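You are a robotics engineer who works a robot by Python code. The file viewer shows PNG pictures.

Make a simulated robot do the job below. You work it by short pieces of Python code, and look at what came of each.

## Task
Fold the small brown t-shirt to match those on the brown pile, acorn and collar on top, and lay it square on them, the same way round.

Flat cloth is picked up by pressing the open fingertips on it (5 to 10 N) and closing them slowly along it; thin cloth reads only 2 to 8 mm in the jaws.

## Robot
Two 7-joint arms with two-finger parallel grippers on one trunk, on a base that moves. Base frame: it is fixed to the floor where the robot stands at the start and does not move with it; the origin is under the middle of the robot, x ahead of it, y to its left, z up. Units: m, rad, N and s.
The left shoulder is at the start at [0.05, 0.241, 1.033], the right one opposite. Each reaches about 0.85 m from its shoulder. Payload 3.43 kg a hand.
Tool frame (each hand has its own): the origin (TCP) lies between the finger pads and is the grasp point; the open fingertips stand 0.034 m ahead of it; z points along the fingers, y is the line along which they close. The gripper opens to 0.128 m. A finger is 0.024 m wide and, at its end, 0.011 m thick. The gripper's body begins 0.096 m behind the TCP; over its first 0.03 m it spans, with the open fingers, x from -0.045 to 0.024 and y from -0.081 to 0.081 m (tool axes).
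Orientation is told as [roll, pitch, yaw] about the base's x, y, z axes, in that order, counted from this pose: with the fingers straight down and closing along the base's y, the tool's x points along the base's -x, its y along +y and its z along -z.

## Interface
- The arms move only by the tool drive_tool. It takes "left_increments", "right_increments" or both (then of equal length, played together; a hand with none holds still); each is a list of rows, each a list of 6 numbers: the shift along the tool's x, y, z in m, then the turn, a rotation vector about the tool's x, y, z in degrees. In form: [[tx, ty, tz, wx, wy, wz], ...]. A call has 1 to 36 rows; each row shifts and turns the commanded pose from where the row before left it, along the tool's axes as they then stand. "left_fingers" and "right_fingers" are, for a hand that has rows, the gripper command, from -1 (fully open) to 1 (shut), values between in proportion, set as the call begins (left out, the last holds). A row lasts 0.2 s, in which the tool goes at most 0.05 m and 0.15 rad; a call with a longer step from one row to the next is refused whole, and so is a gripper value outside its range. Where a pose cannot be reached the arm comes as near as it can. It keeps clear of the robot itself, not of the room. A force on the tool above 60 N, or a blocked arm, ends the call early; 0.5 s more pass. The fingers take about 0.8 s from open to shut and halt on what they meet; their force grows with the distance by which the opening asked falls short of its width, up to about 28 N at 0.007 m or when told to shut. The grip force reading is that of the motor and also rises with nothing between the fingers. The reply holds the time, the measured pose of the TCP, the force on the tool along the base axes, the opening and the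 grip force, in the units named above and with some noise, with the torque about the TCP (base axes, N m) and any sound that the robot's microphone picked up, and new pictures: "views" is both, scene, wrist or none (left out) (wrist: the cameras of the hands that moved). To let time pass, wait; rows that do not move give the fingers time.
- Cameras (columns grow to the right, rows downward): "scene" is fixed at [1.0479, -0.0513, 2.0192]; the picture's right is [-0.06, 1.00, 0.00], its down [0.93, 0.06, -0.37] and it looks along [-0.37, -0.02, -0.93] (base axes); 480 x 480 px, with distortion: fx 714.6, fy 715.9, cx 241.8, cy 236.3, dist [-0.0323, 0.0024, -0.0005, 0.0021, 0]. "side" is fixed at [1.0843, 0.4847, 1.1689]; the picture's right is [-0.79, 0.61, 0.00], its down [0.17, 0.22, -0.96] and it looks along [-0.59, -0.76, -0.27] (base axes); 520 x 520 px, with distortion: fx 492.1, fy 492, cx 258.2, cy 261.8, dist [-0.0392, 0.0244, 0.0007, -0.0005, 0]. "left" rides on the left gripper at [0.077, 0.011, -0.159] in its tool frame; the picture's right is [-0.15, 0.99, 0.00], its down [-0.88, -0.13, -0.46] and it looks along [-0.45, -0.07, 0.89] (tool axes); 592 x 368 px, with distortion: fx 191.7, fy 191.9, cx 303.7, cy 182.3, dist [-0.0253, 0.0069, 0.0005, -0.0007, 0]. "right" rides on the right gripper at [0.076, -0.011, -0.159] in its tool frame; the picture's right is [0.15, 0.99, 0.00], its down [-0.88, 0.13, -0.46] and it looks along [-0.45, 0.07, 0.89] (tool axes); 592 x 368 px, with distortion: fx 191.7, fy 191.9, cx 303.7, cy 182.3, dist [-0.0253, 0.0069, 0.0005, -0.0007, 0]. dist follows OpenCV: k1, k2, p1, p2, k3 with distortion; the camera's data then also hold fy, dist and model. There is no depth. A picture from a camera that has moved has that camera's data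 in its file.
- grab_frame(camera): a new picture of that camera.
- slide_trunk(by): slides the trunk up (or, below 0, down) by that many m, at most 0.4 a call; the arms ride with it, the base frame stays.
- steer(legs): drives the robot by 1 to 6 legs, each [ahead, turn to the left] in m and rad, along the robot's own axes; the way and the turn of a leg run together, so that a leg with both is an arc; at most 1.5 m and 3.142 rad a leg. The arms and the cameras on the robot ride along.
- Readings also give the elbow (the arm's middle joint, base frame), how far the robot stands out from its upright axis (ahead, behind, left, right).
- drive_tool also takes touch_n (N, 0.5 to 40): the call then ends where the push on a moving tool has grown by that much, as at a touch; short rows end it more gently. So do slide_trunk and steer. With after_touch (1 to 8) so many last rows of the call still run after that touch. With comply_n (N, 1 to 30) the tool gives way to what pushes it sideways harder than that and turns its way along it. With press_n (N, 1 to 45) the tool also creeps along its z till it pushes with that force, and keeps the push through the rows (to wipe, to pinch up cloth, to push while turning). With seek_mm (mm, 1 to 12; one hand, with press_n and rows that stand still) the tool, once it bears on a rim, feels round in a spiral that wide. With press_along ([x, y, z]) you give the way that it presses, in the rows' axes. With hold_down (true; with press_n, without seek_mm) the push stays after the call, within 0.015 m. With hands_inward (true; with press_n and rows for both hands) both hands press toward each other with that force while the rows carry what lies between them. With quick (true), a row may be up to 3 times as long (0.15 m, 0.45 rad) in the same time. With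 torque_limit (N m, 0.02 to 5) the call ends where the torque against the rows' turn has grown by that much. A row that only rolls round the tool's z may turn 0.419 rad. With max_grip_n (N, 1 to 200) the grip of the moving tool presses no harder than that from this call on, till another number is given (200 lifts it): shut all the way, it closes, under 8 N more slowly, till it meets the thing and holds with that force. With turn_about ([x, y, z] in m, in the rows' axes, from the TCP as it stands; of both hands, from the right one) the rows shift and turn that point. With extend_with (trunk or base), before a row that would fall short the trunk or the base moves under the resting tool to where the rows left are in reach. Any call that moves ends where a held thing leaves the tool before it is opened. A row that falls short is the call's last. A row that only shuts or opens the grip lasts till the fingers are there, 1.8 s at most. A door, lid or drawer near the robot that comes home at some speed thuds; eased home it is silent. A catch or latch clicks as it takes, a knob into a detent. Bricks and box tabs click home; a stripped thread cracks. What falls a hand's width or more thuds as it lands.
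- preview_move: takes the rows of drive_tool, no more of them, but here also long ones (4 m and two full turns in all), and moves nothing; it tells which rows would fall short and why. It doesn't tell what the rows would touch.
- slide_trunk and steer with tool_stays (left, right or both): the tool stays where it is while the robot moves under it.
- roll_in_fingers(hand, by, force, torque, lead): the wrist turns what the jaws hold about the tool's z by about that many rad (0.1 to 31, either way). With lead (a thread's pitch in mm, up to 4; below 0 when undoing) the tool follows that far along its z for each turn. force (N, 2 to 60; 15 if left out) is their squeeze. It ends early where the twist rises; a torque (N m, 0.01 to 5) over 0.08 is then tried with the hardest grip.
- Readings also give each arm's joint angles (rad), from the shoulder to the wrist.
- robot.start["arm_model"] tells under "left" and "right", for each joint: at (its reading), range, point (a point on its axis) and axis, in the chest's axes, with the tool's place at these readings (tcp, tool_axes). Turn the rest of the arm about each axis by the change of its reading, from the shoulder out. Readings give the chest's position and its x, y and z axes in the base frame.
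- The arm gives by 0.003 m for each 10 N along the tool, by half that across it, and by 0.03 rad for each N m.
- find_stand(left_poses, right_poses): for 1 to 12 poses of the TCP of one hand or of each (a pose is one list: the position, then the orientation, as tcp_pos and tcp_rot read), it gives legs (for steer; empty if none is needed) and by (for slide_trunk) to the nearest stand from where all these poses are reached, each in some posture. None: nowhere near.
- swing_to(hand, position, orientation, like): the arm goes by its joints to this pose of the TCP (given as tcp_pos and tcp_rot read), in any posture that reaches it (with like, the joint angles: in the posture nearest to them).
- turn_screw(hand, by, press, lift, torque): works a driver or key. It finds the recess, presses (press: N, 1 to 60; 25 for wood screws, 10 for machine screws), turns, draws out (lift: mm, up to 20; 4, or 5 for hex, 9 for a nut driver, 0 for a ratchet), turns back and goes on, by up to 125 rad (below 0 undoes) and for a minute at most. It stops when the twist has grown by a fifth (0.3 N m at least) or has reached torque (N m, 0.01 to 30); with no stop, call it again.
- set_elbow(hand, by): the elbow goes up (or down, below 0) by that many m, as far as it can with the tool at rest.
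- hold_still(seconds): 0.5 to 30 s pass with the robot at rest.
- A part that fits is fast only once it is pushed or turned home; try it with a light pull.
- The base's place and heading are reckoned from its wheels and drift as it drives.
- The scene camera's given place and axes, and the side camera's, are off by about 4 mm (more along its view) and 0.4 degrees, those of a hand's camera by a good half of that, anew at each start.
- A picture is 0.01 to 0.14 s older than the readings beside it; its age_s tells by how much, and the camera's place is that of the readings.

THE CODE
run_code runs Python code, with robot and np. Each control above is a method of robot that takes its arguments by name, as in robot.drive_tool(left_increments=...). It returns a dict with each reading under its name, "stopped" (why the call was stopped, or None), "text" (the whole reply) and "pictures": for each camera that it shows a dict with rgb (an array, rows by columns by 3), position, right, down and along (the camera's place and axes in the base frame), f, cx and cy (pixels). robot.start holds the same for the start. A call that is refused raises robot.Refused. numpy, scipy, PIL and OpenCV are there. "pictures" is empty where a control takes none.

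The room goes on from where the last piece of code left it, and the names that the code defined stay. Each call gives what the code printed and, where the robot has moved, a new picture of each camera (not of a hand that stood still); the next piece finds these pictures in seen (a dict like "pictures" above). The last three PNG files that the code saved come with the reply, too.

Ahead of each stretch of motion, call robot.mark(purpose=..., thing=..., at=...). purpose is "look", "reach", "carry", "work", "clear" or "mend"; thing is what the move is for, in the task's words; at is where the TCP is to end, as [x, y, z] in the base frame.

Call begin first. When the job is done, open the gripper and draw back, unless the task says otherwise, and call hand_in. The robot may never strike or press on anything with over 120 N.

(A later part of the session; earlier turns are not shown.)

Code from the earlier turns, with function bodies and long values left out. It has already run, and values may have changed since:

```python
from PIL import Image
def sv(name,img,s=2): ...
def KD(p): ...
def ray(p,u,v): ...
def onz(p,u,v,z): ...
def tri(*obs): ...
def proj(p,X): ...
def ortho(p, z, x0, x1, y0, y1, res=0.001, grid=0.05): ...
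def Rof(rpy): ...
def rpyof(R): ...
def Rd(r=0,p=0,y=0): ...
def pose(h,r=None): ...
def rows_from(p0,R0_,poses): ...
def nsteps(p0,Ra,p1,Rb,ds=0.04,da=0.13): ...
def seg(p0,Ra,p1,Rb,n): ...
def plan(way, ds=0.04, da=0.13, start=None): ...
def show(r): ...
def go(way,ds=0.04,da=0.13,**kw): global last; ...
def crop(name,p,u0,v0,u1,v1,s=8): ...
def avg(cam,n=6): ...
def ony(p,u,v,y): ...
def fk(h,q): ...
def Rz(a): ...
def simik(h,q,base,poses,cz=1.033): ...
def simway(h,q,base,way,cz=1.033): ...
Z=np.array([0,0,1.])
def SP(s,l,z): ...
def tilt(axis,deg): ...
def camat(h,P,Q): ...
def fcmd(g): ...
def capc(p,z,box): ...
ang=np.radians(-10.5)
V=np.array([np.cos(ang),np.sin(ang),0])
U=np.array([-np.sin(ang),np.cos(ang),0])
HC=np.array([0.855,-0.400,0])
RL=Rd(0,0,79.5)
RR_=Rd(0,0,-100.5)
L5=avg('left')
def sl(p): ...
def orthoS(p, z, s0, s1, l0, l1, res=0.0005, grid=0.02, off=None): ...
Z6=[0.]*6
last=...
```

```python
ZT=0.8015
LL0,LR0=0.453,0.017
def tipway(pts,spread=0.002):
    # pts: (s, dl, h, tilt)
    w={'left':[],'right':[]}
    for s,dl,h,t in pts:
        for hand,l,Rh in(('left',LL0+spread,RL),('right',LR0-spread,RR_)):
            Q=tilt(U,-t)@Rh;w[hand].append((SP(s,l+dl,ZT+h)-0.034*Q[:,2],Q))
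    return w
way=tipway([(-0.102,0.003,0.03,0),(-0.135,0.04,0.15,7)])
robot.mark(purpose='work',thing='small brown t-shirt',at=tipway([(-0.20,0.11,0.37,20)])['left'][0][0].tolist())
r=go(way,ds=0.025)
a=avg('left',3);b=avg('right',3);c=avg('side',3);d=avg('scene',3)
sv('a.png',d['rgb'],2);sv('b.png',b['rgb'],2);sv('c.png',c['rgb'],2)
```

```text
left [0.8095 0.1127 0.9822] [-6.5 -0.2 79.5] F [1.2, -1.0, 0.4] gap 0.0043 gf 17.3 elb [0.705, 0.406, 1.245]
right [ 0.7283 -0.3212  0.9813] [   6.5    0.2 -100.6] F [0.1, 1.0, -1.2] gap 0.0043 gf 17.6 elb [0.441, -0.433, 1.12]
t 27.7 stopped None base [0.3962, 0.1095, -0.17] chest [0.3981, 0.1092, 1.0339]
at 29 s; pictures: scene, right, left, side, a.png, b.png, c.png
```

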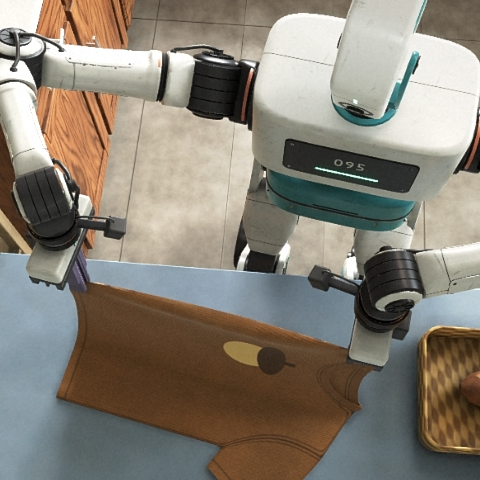

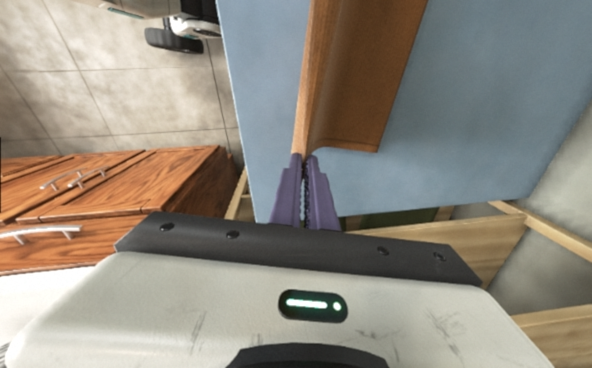

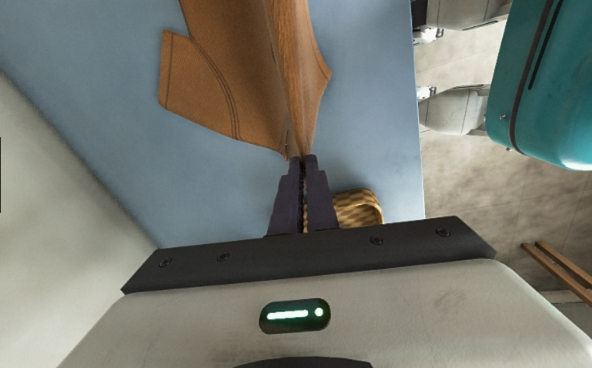

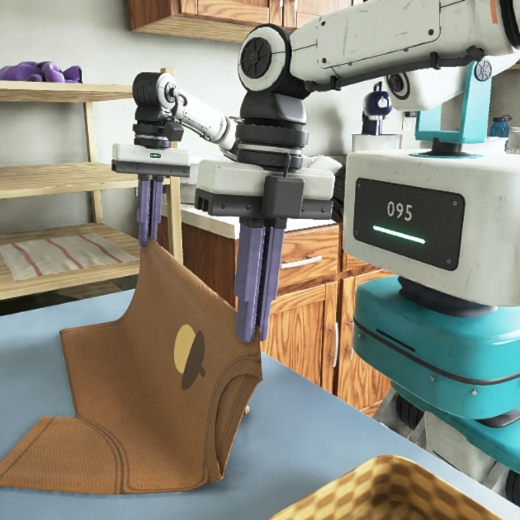

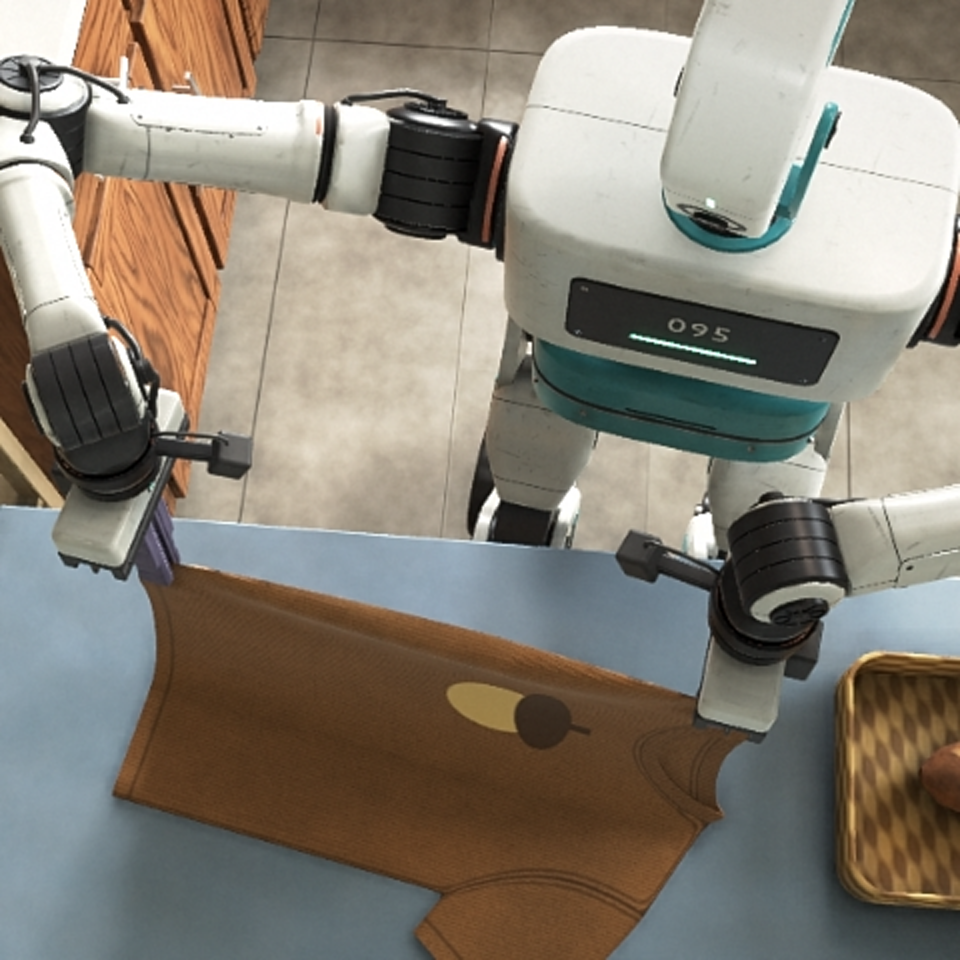

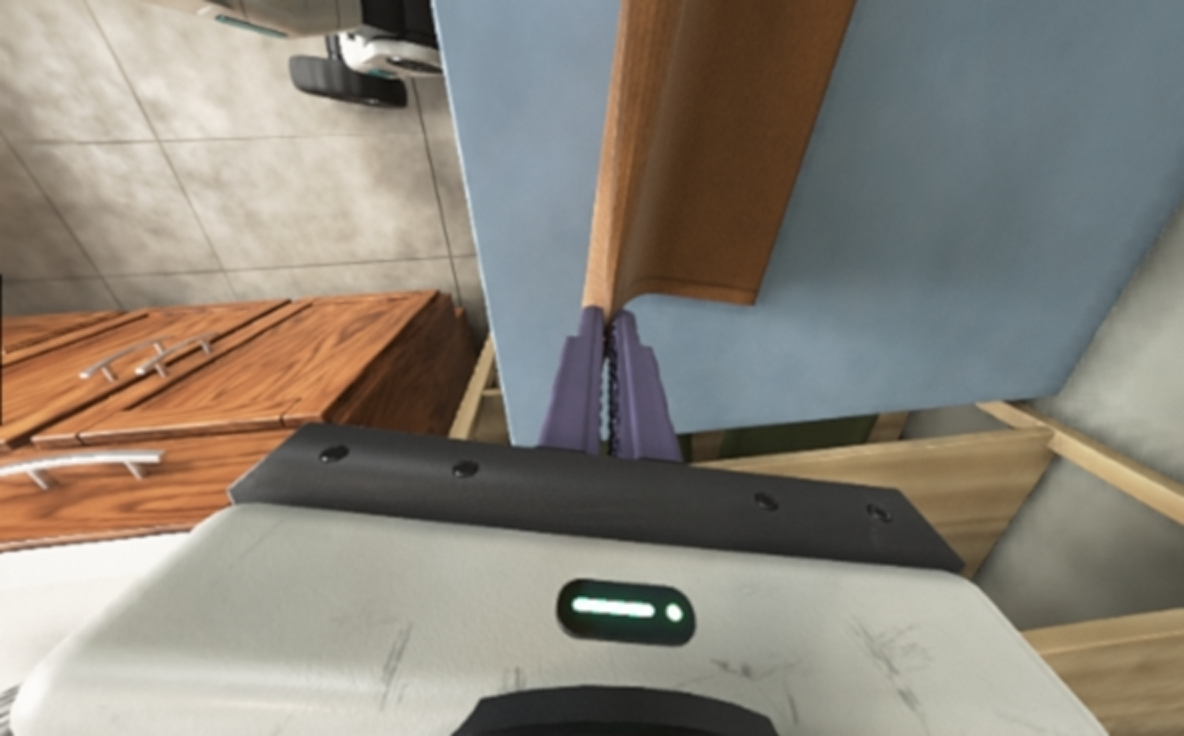

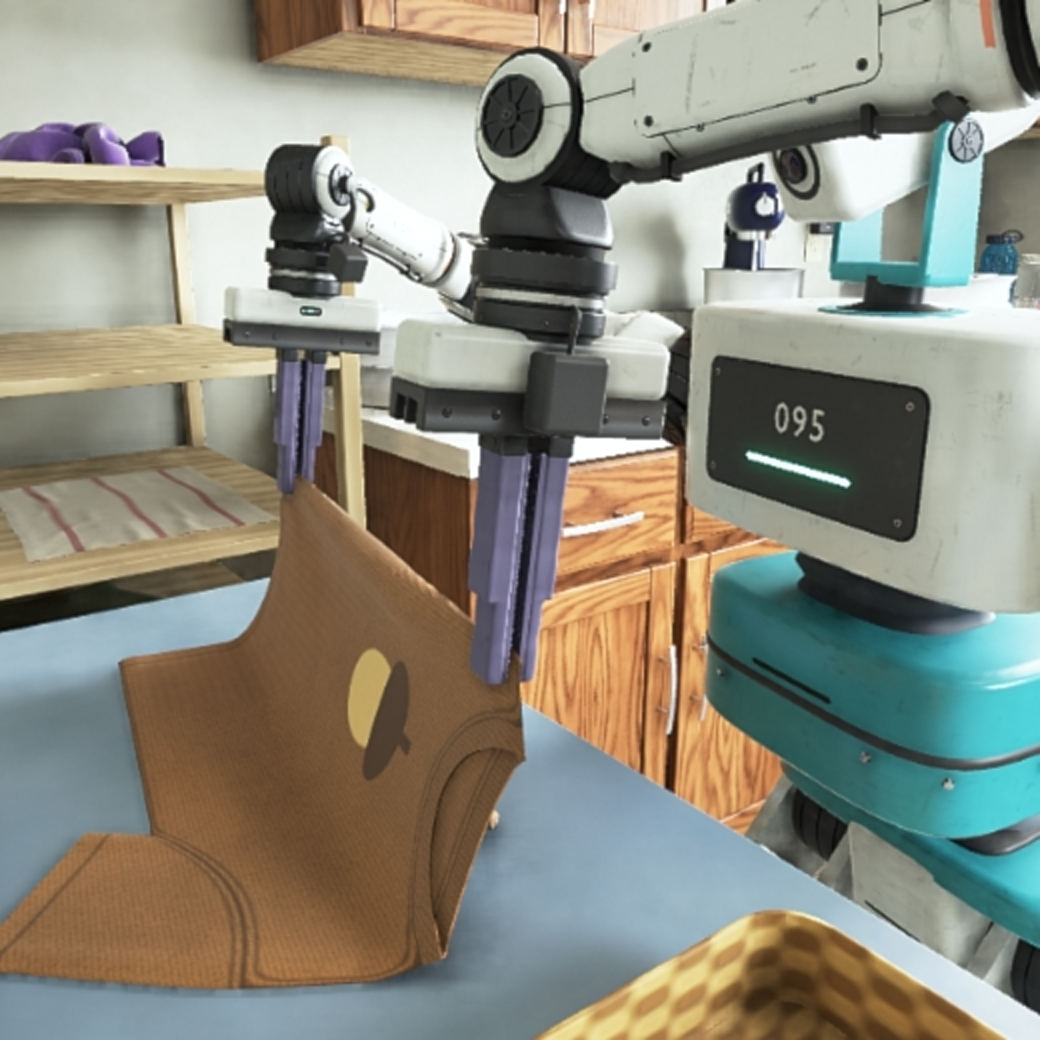

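```python
way=tipway([(-0.19,0.10,0.33,18),(-0.195,0.10,0.372,20)])
t=robot.preview_move(**plan(way,0.025))['text'];print(t)
if 'short' not in t:
    r=go(way,ds=0.025)
    a=avg('left',3);b=avg('right',3);c=avg('side',3);d=avg('scene',3)
    sv('a.png',d['rgb'],2);sv('c.png',c['rgb'],2)
```

```text
every row is in reach
left [0.7511 0.1844 1.2046] [-20.2  -0.1  79.4] F [0.7, -0.7, -0.5] gap 0.004 gf 17.0 elb [0.603, 0.461, 1.294]
right [ 0.6706 -0.2485  1.2047] [ 2.050e+01 -1.000e-01 -1.004e+02] F [1.0, 1.2, -1.5] gap 0.0043 gf 17.2 elb [0.419, -0.38, 1.226]
t 31.4 stopped None base [0.3962, 0.1096, -0.17] chest [0.3979, 0.1092, 1.0335]
at 32 s; pictures: scene, right, left, side, a.png, c.png
```

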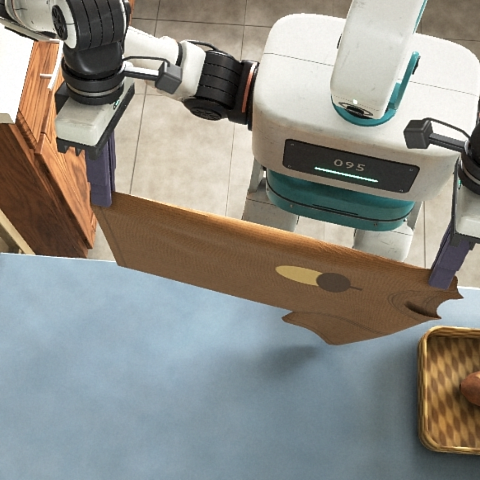

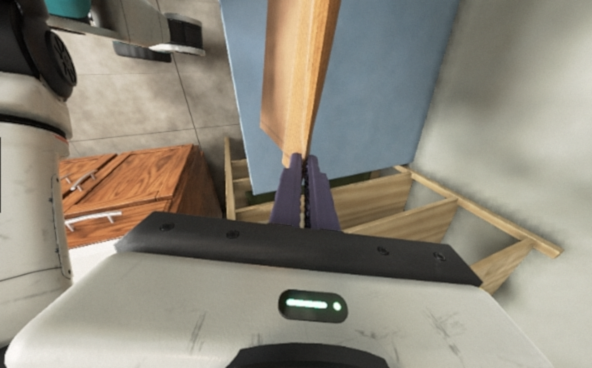

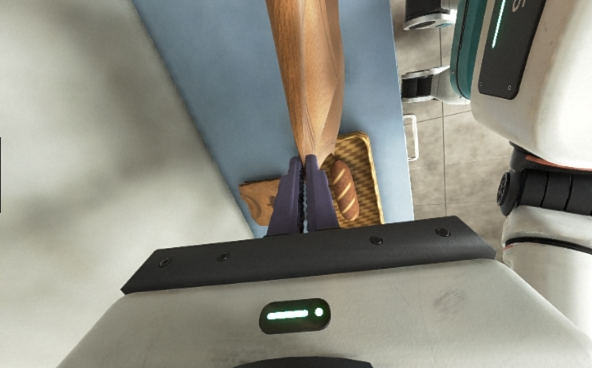

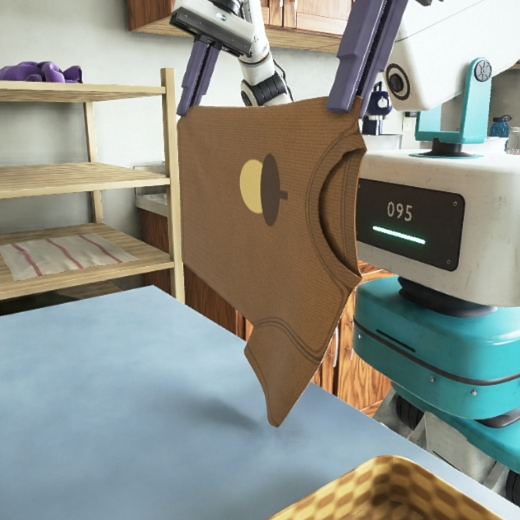

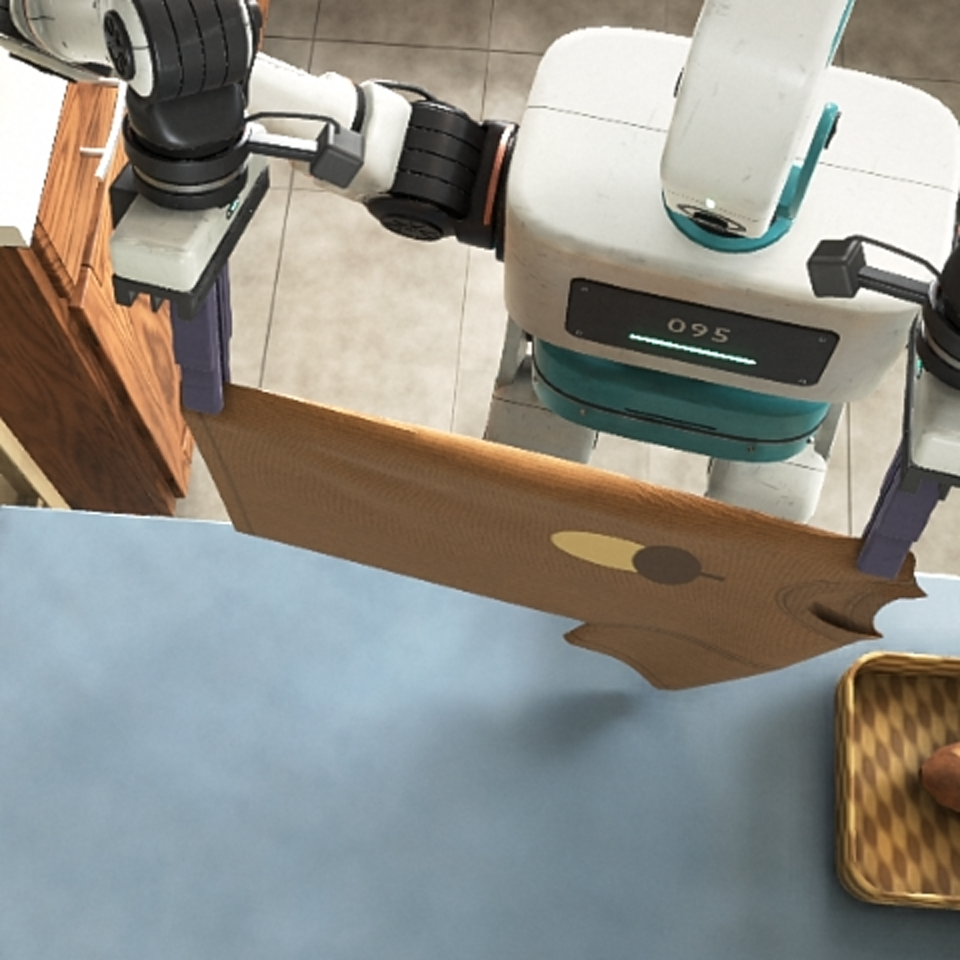

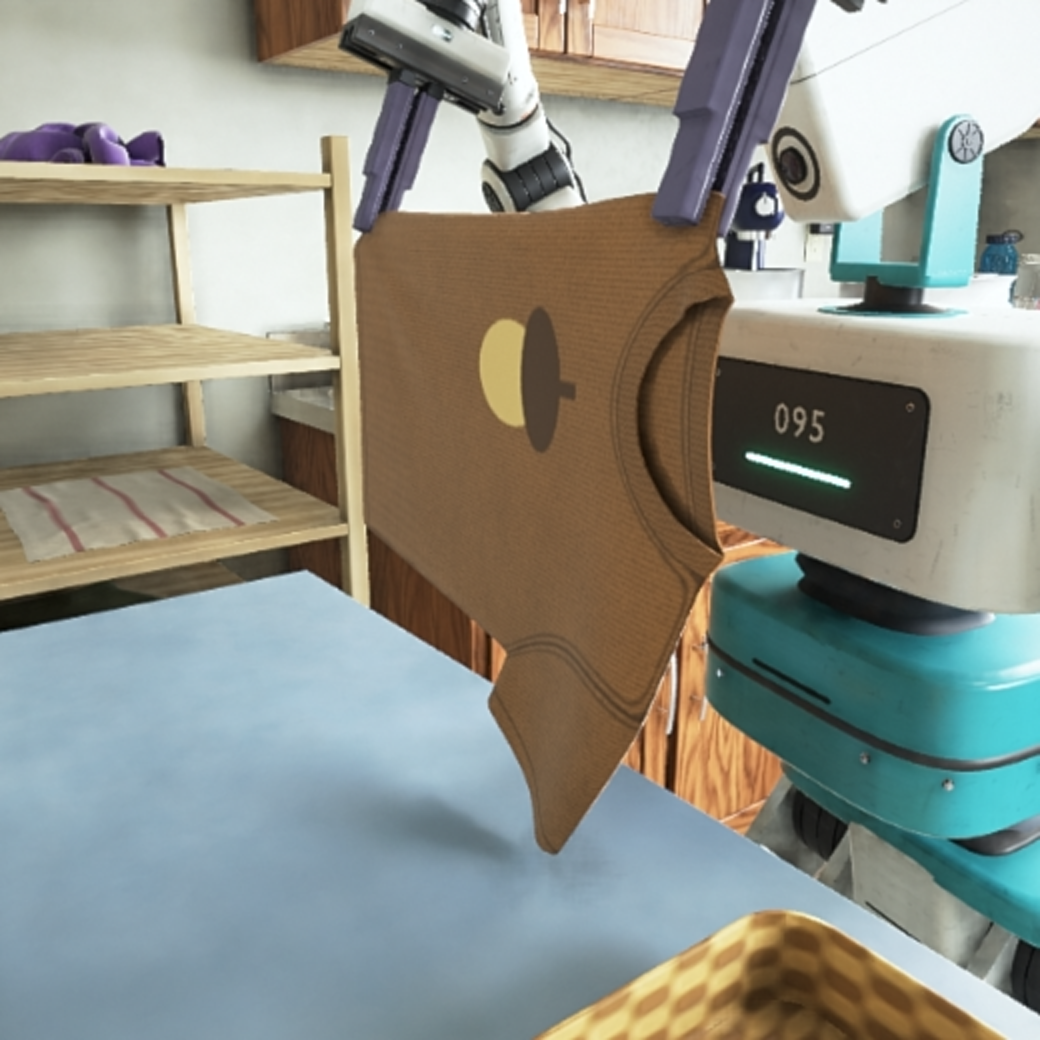

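```python
src=np.array([[0.6615,-0.376],[0.910,-0.043],[0.635,0.012],[0.715,-0.088]])
dst=np.array([[0.680,-0.367],SP(0.0015,0.374,0)[:2],SP(-0.278,0.377,0)[:2],[0.731,-0.079]])
def rigid(src,dst):
    a=src-src.mean(0);b=dst-dst.mean(0);th=np.arctan2((a[:,0]*b[:,1]-a[:,1]*b[:,0]).sum(),(a*b).sum())
    t=dst.mean(0)-Rz(th)[:2,:2]@src.mean(0);return th,t
TH,TT=rigid(src,dst);print(np.degrees(TH),TT,dst-(src@Rz(TH)[:2,:2].T+TT))
def fix(p):
    c=dict(p);c['position']=Rz(TH)@np.array(p['position'])+[TT[0],TT[1],-0.003]
    for k in('right','down','along'):c[k]=Rz(TH)@np.array(p[k])
    return c
def slh(p):return np.round([(p-HC)@V,(p-HC)@U,p[2]-ZT],4)
sc,sd=fix(d),fix(c)
for n,a_,b_ in[('sleeve tip',(670,688),(551,853)),('sleeve low',(565,637),(490,704)),('hem corner',(238,530),(367,524)),('stem',(724,578),(576,391)),('collar low',(881,637),(723,555)),('collar up',(924,596),(733,301))]:
    x,e=tri((sc,a_[0]/2-.25,a_[1]/2-.25),(sd,b_[0]/2-.25,b_[1]/2-.25));print(n,slh(x),e)
```

```text
0.44571949728729654 [0.01518165 0.00376767] [[ 4.13389764e-04  7.50197342e-05]
 [-8.57650427e-04 -3.84051866e-04]
 [ 2.88844115e-04  6.41484877e-04]
 [ 1.55416548e-04 -3.32452745e-04]]
sleeve tip [-0.1772  0.474   0.0119] [0.0007, 0.0007]
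sleeve low [-0.1825  0.3773  0.0673] [0.0008, 0.0008]
hem corner [-0.1884  0.1007  0.1222] [0.0007, 0.0007]
stem [-0.1878  0.4751  0.2904] [0.0, 0.0]
collar low [-0.1934  0.5966  0.233 ] [0.0003, 0.0003]
collar up [-0.1904  0.5967  0.3426] [0.0008, 0.0008]
at 32 s; pictures: none, as the robot has not moved
```

```python
way=tipway([(-0.15,0.10,0.345,20),(-0.06,0.10,0.268,20),(0.05,0.10,0.172,20)])
robot.mark(purpose='work',thing='small brown t-shirt',at=way['left'][-1][0].tolist())
t=robot.preview_move(**plan(way,0.02))['text'];print(t)
if 'short' not in t:
    r=go(way,ds=0.02)
    a=avg('left',3);b=avg('right',3);c=avg('side',3);d=avg('scene',3)
    sv('a.png',a['rgb'],2);sv('b.png',b['rgb'],2);sv('c.png',d['rgb'],2)
```

```text
every row is in reach
left [0.9943 0.1382 1.0059] [-20.3   0.4  79.4] F [0.2, -0.5, 0.3] gap 0.004 gf 16.6 elb [0.736, 0.396, 1.209]
right [ 0.9141 -0.2942  1.0048] [ 1.990e+01 -1.000e-01 -1.008e+02] F [-0.3, 2.5, -0.5] gap 0.0043 gf 17.2 elb [0.553, -0.369, 1.178]
t 36.3 stopped None base [0.3962, 0.1095, -0.17] chest [0.3977, 0.1093, 1.033]
at 37 s; pictures: scene, right, left, side, a.png, b.png, c.png
```

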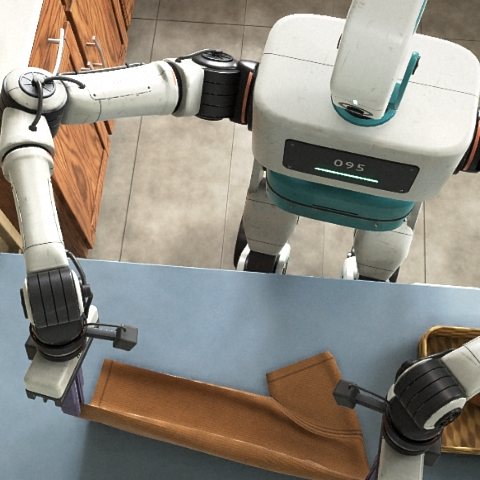

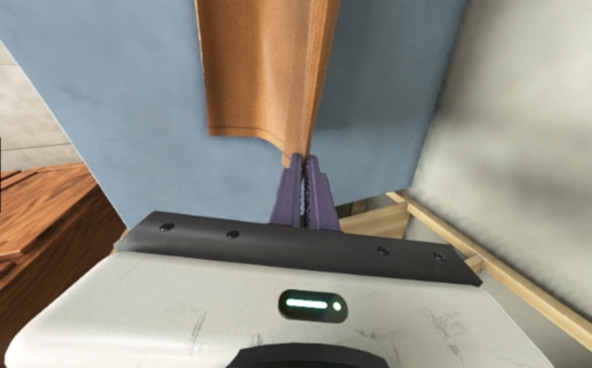

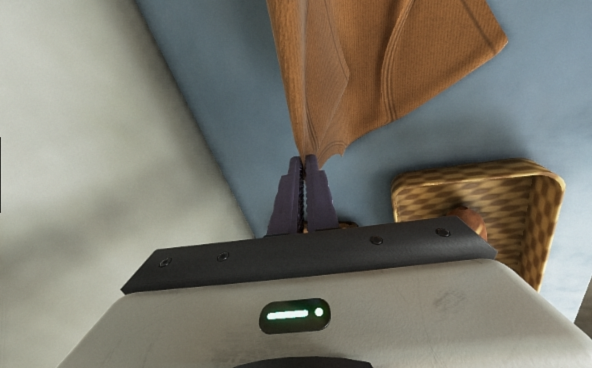

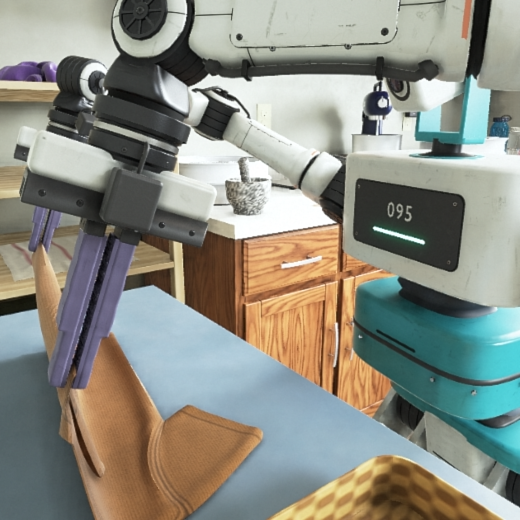

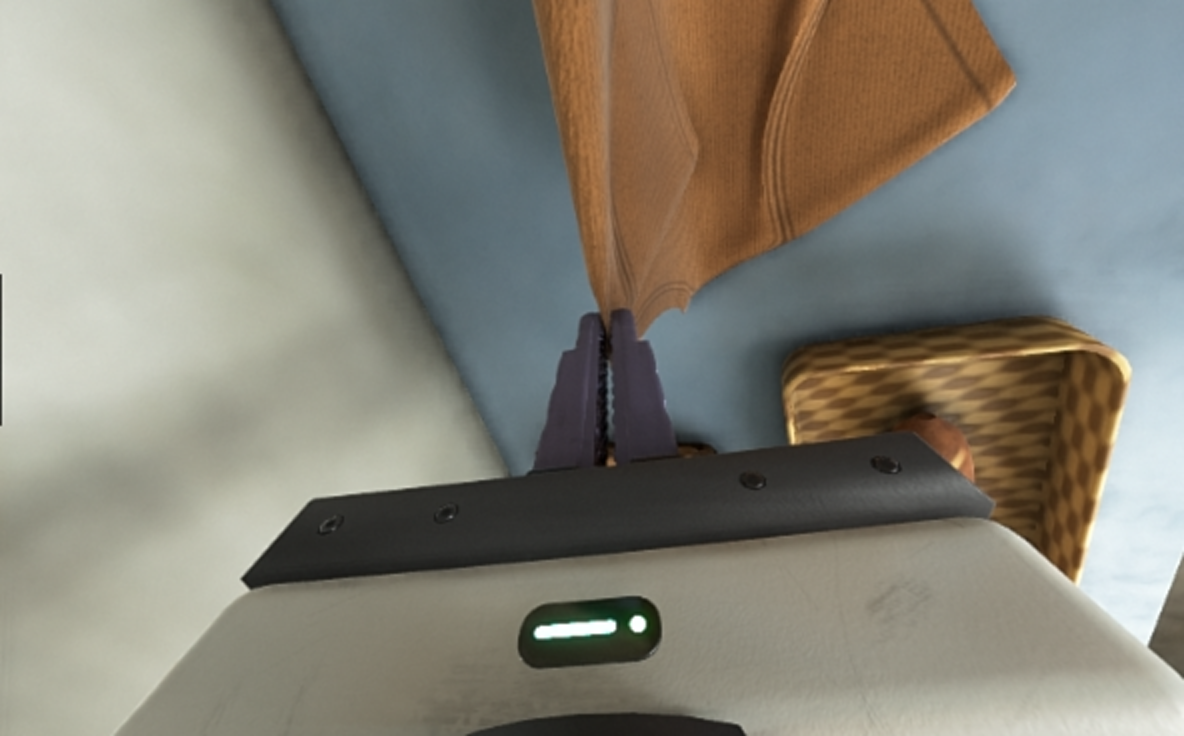

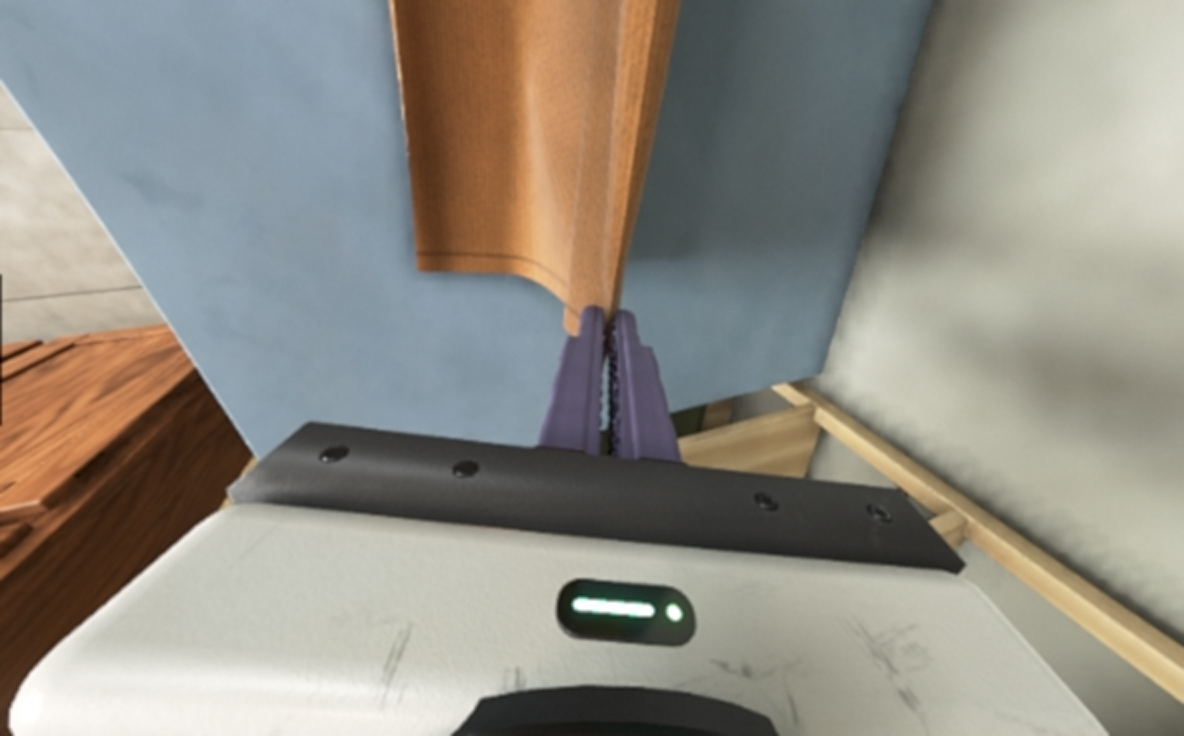

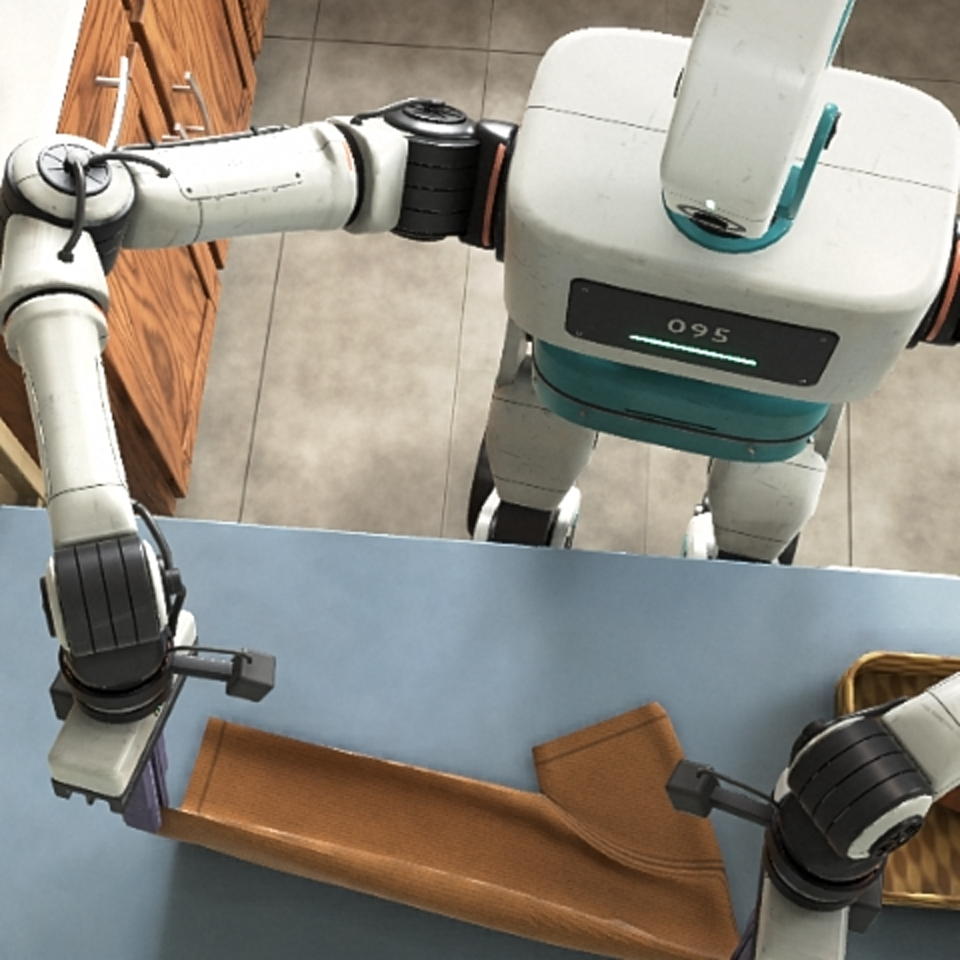

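```python
sc,sd=fix(d),fix(c)
for n,a_ in[('hem corner',(210,717)),('mid edge',(380,760)),('armpit',(541,793)),('sleeve low',(532,748)),('sleeve tip',(657,702))]:
    print(n,slh(onz(sc,a_[0]/2-.25,a_[1]/2-.25,0.804)))
print('R hem',slh(onz(b,418/2-.25,270/2-.25,0.804)),'L tip',slh(onz(a,1016/2-.25,82/2-.25,0.804)))
print('flap1 tip',tri((a,697/2,155/2),(sd,102,474))[1],slh(tri((a,697/2,155/2),(sd,102,474))[0]))
crop('a.png',c,0,230,300,520,4)
```

```text
hem corner [-0.0555  0.0985  0.0025]
mid edge [-0.0574  0.2499  0.0025]
armpit [-0.0651  0.3885  0.0025]
sleeve low [-0.1     0.3721  0.0025]
sleeve tip [-0.1655  0.4665  0.0025]
R hem [-0.0539  0.0968  0.0025] L tip [-0.1662  0.4653  0.0025]
flap1 tip [0.0026, 0.0026] [0.0244 0.4767 0.018 ]
at 37 s; pictures: a.png
```

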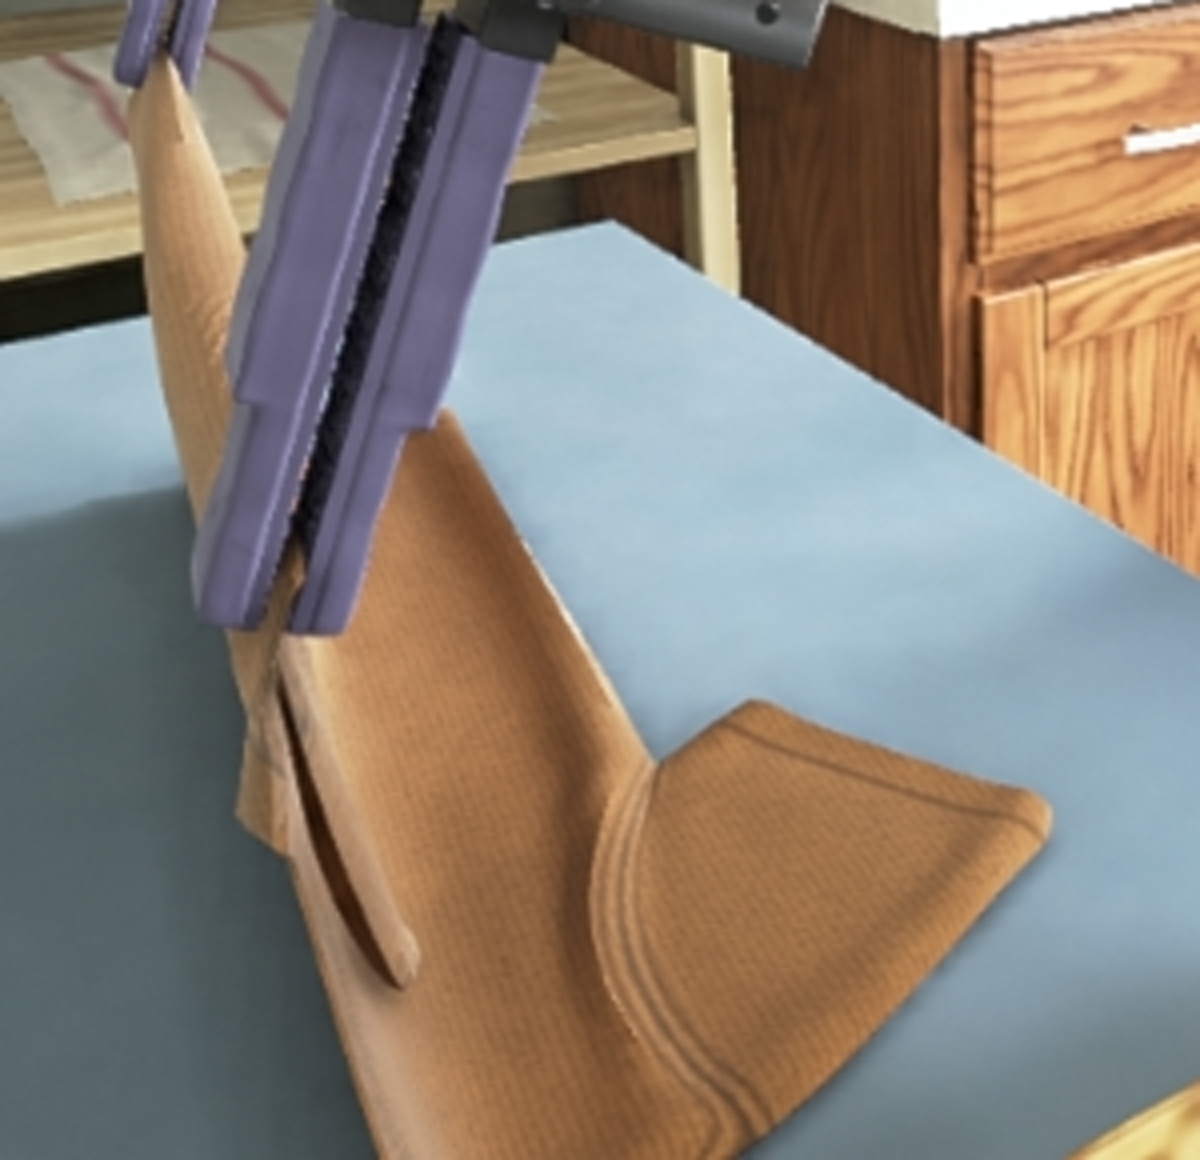

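```python
def tipway2(pts,spread=0.002):
    # pts: (s_left, s_right, dl, h, tilt)
    w={'left':[],'right':[]}
    for sL,sR,dl,h,t in pts:
        yaw=Rz(np.arctan2(sR-sL,LL0-LR0))
        for hand,s,l,Rh in(('left',sL,LL0+spread,RL),('right',sR,LR0-spread,RR_)):
            Q=yaw@tilt(U,-t)@Rh;w[hand].append((SP(s,l+dl,ZT+h)-0.034*Q[:,2],Q))
    return w
way=tipway2([(-0.008,-0.002,0.10,0.172,20),(-0.104,-0.094,0.098,0.085,22),(-0.155,-0.143,0.097,0.034,23)])
robot.mark(purpose='work',thing='small brown t-shirt',at=tipway2([(-0.174,-0.162,0.097,0.012,24)])['left'][-1][0].tolist())
t=robot.preview_move(**plan(way,0.017))['text'];print(t)
if 'short' not in t:
    r=go(way,ds=0.017)
    a=avg('left',3);b=avg('right',3);c=avg('side',3);d=avg('scene',3)
    Image.fromarray(orthoS(fix(d),0.81,-0.26,0.1,0.04,0.66,0.0005,0.05)).save('a.png');sv('b.png',b['rgb'],2);crop('c.png',c,0,260,360,520,3)
```

```text
every row is in reach
left [0.7893 0.1719 0.8673] [-22.8  -0.2  81.3] F [0.3, 0.3, 0.1] gap 0.004 gf 16.9 elb [0.704, 0.451, 1.225]
right [ 0.7214 -0.2621  0.8671] [ 23.    0.2 -98.7] F [1.1, 1.4, -0.1] gap 0.0043 gf 16.9 elb [0.404, -0.446, 1.065]
t 41.1 stopped None base [0.3962, 0.1095, -0.17] chest [0.3979, 0.1093, 1.0326]
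at 41 s; pictures: scene, right, left, side, a.png, b.png, c.png
```

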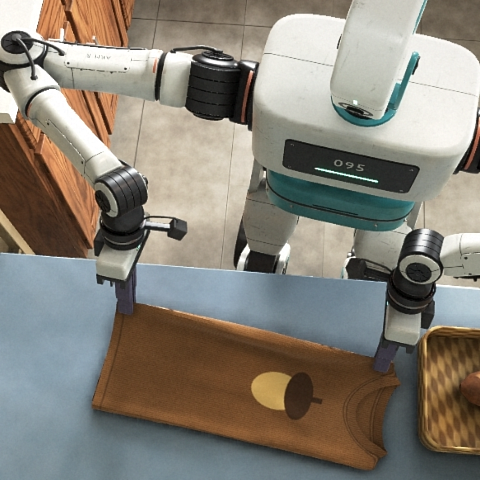

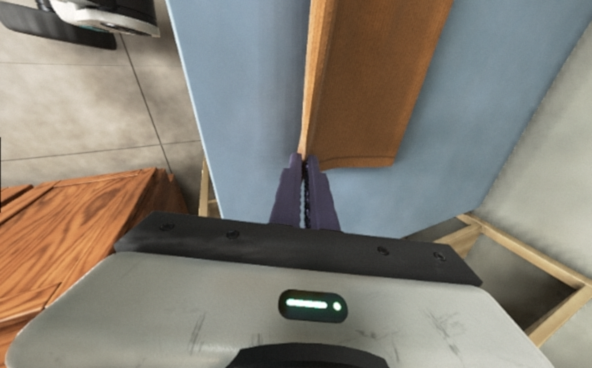

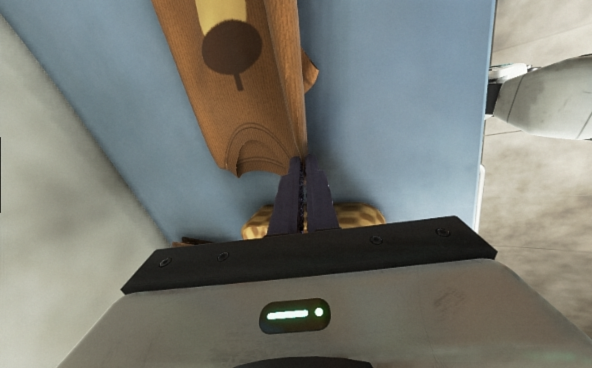

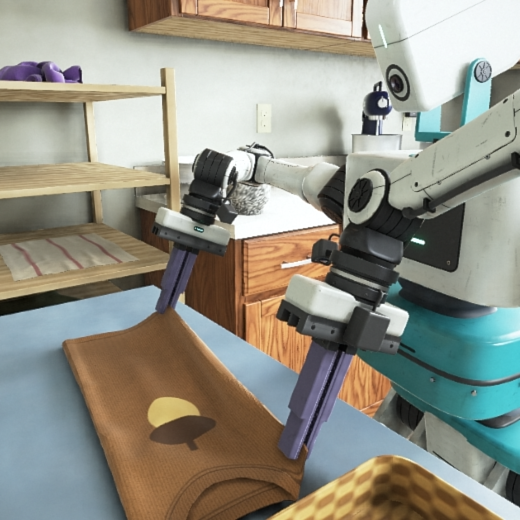

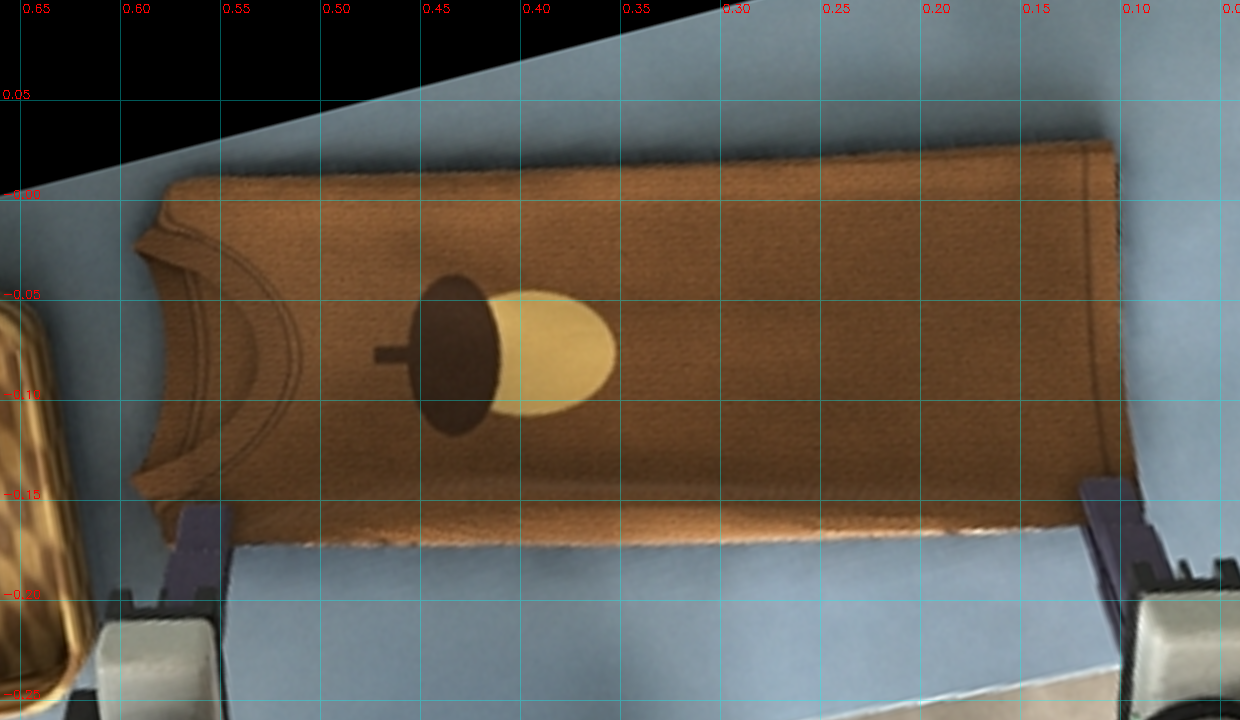

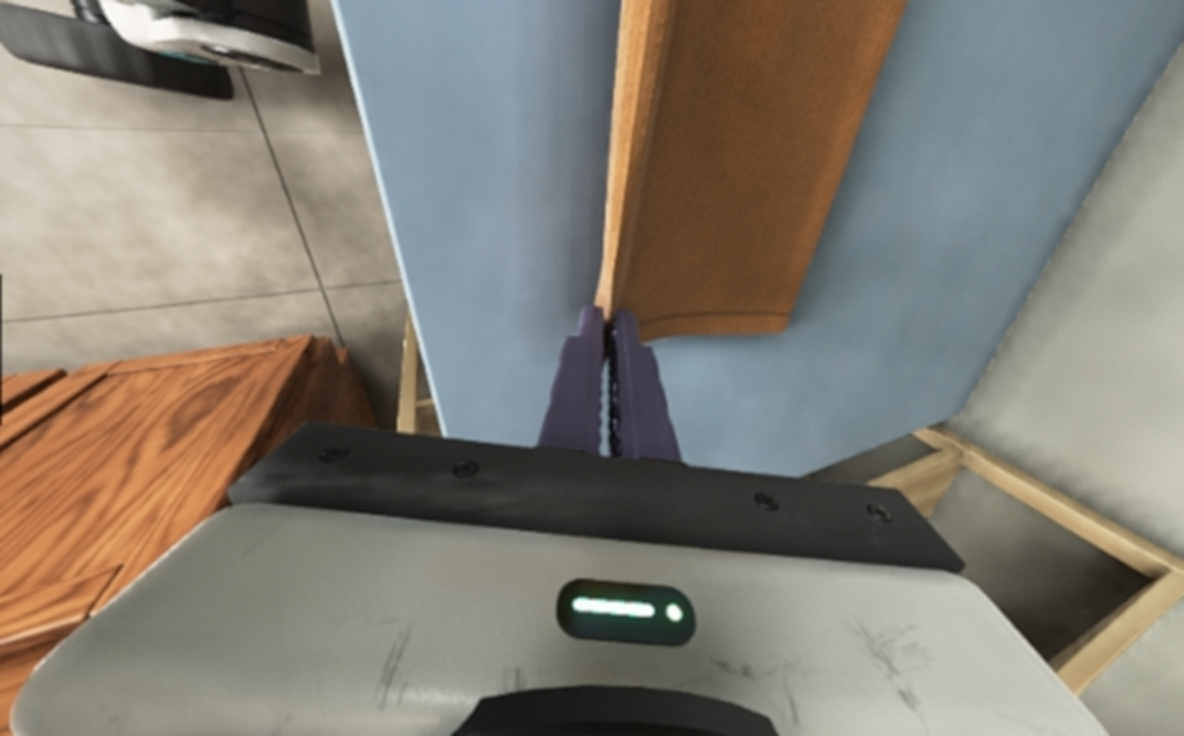

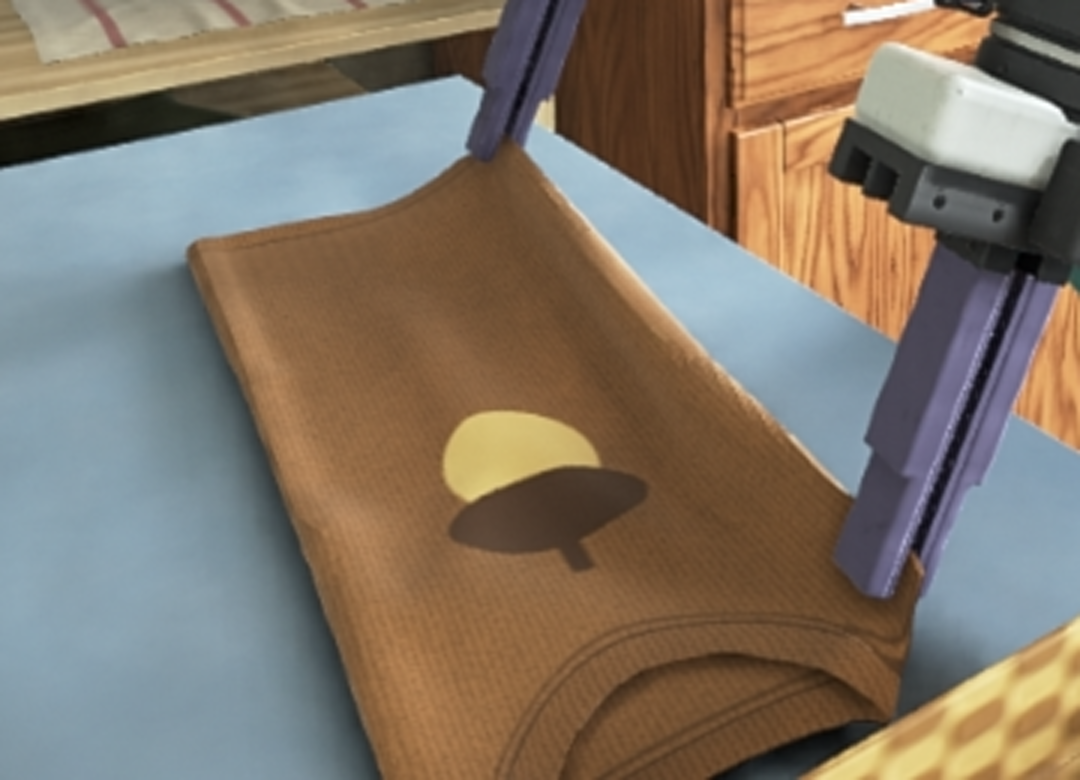

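```python
way=tipway2([(-0.178,-0.154,0.097,0.013,25)])
r=go(way,ds=0.009)
robot.mark(purpose='clear',thing='small brown t-shirt',at=tipway2([(-0.205,-0.181,0.097,0.075,18)])['left'][-1][0].tolist())
last=robot.drive_tool(left_increments=[Z6]*3,right_increments=[Z6]*3,left_fingers=fcmd(0.026),right_fingers=fcmd(0.026));show(last)
r=go(tipway2([(-0.194,-0.170,0.097,0.036,25),(-0.200,-0.176,0.097,0.075,18)]),ds=0.02)
a=avg('left',3);b=avg('right',3);c=avg('side',3);d=avg('scene',3)
Image.fromarray(orthoS(fix(d),0.812,-0.26,0.1,0.04,0.66,0.0005,0.05)).save('a.png');sv('b.png',a['rgb'],2);crop('c.png',c,0,260,360,520,3)
```

```text
left [0.7663 0.1772 0.8452] [-24.9   0.   82.7] F [0.6, -1.1, 0.1] gap 0.004 gf 16.8 elb [0.711, 0.438, 1.224]
right [ 0.7093 -0.26    0.8449] [ 24.7   0.2 -97.4] F [1.5, 1.2, -0.6] gap 0.0043 gf 17.3 elb [0.3861, -0.447, 1.045]
t 42.5 stopped None base [0.3962, 0.1095, -0.17] chest [0.3978, 0.1093, 1.0326]
left [0.7664 0.1779 0.8453] [-24.9   0.5  82.7] F [0.3, 0.0, -0.1] gap 0.0261 gf 0.0 elb [0.711, 0.441, 1.222]
right [ 0.7095 -0.2596  0.8446] [ 25.1  -0.2 -97.4] F [1.1, 0.6, -0.8] gap 0.0264 gf 0.1 elb [0.387, -0.447, 1.045]
t 44.0 stopped None base [0.3962, 0.1095, -0.17] chest [0.3978, 0.1092, 1.0326]
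left [0.7519 0.1791 0.8687] [-24.8  -0.5  82.6] F [0.1, -0.2, -0.5] gap 0.0261 gf 0.1 elb [0.695, 0.444, 1.239]
right [ 0.6991 -0.2594  0.8629] [ 24.6   0.1 -97.4] F [0.1, 0.0, -0.9] gap 0.0264 gf 0.0 elb [0.379, -0.446, 1.042]
t 45.0 stopped None base [0.3962, 0.1095, -0.17] chest [0.3978, 0.1092, 1.0328]
at 45 s; pictures: scene, right, left, side, a.png, b.png, c.png
```

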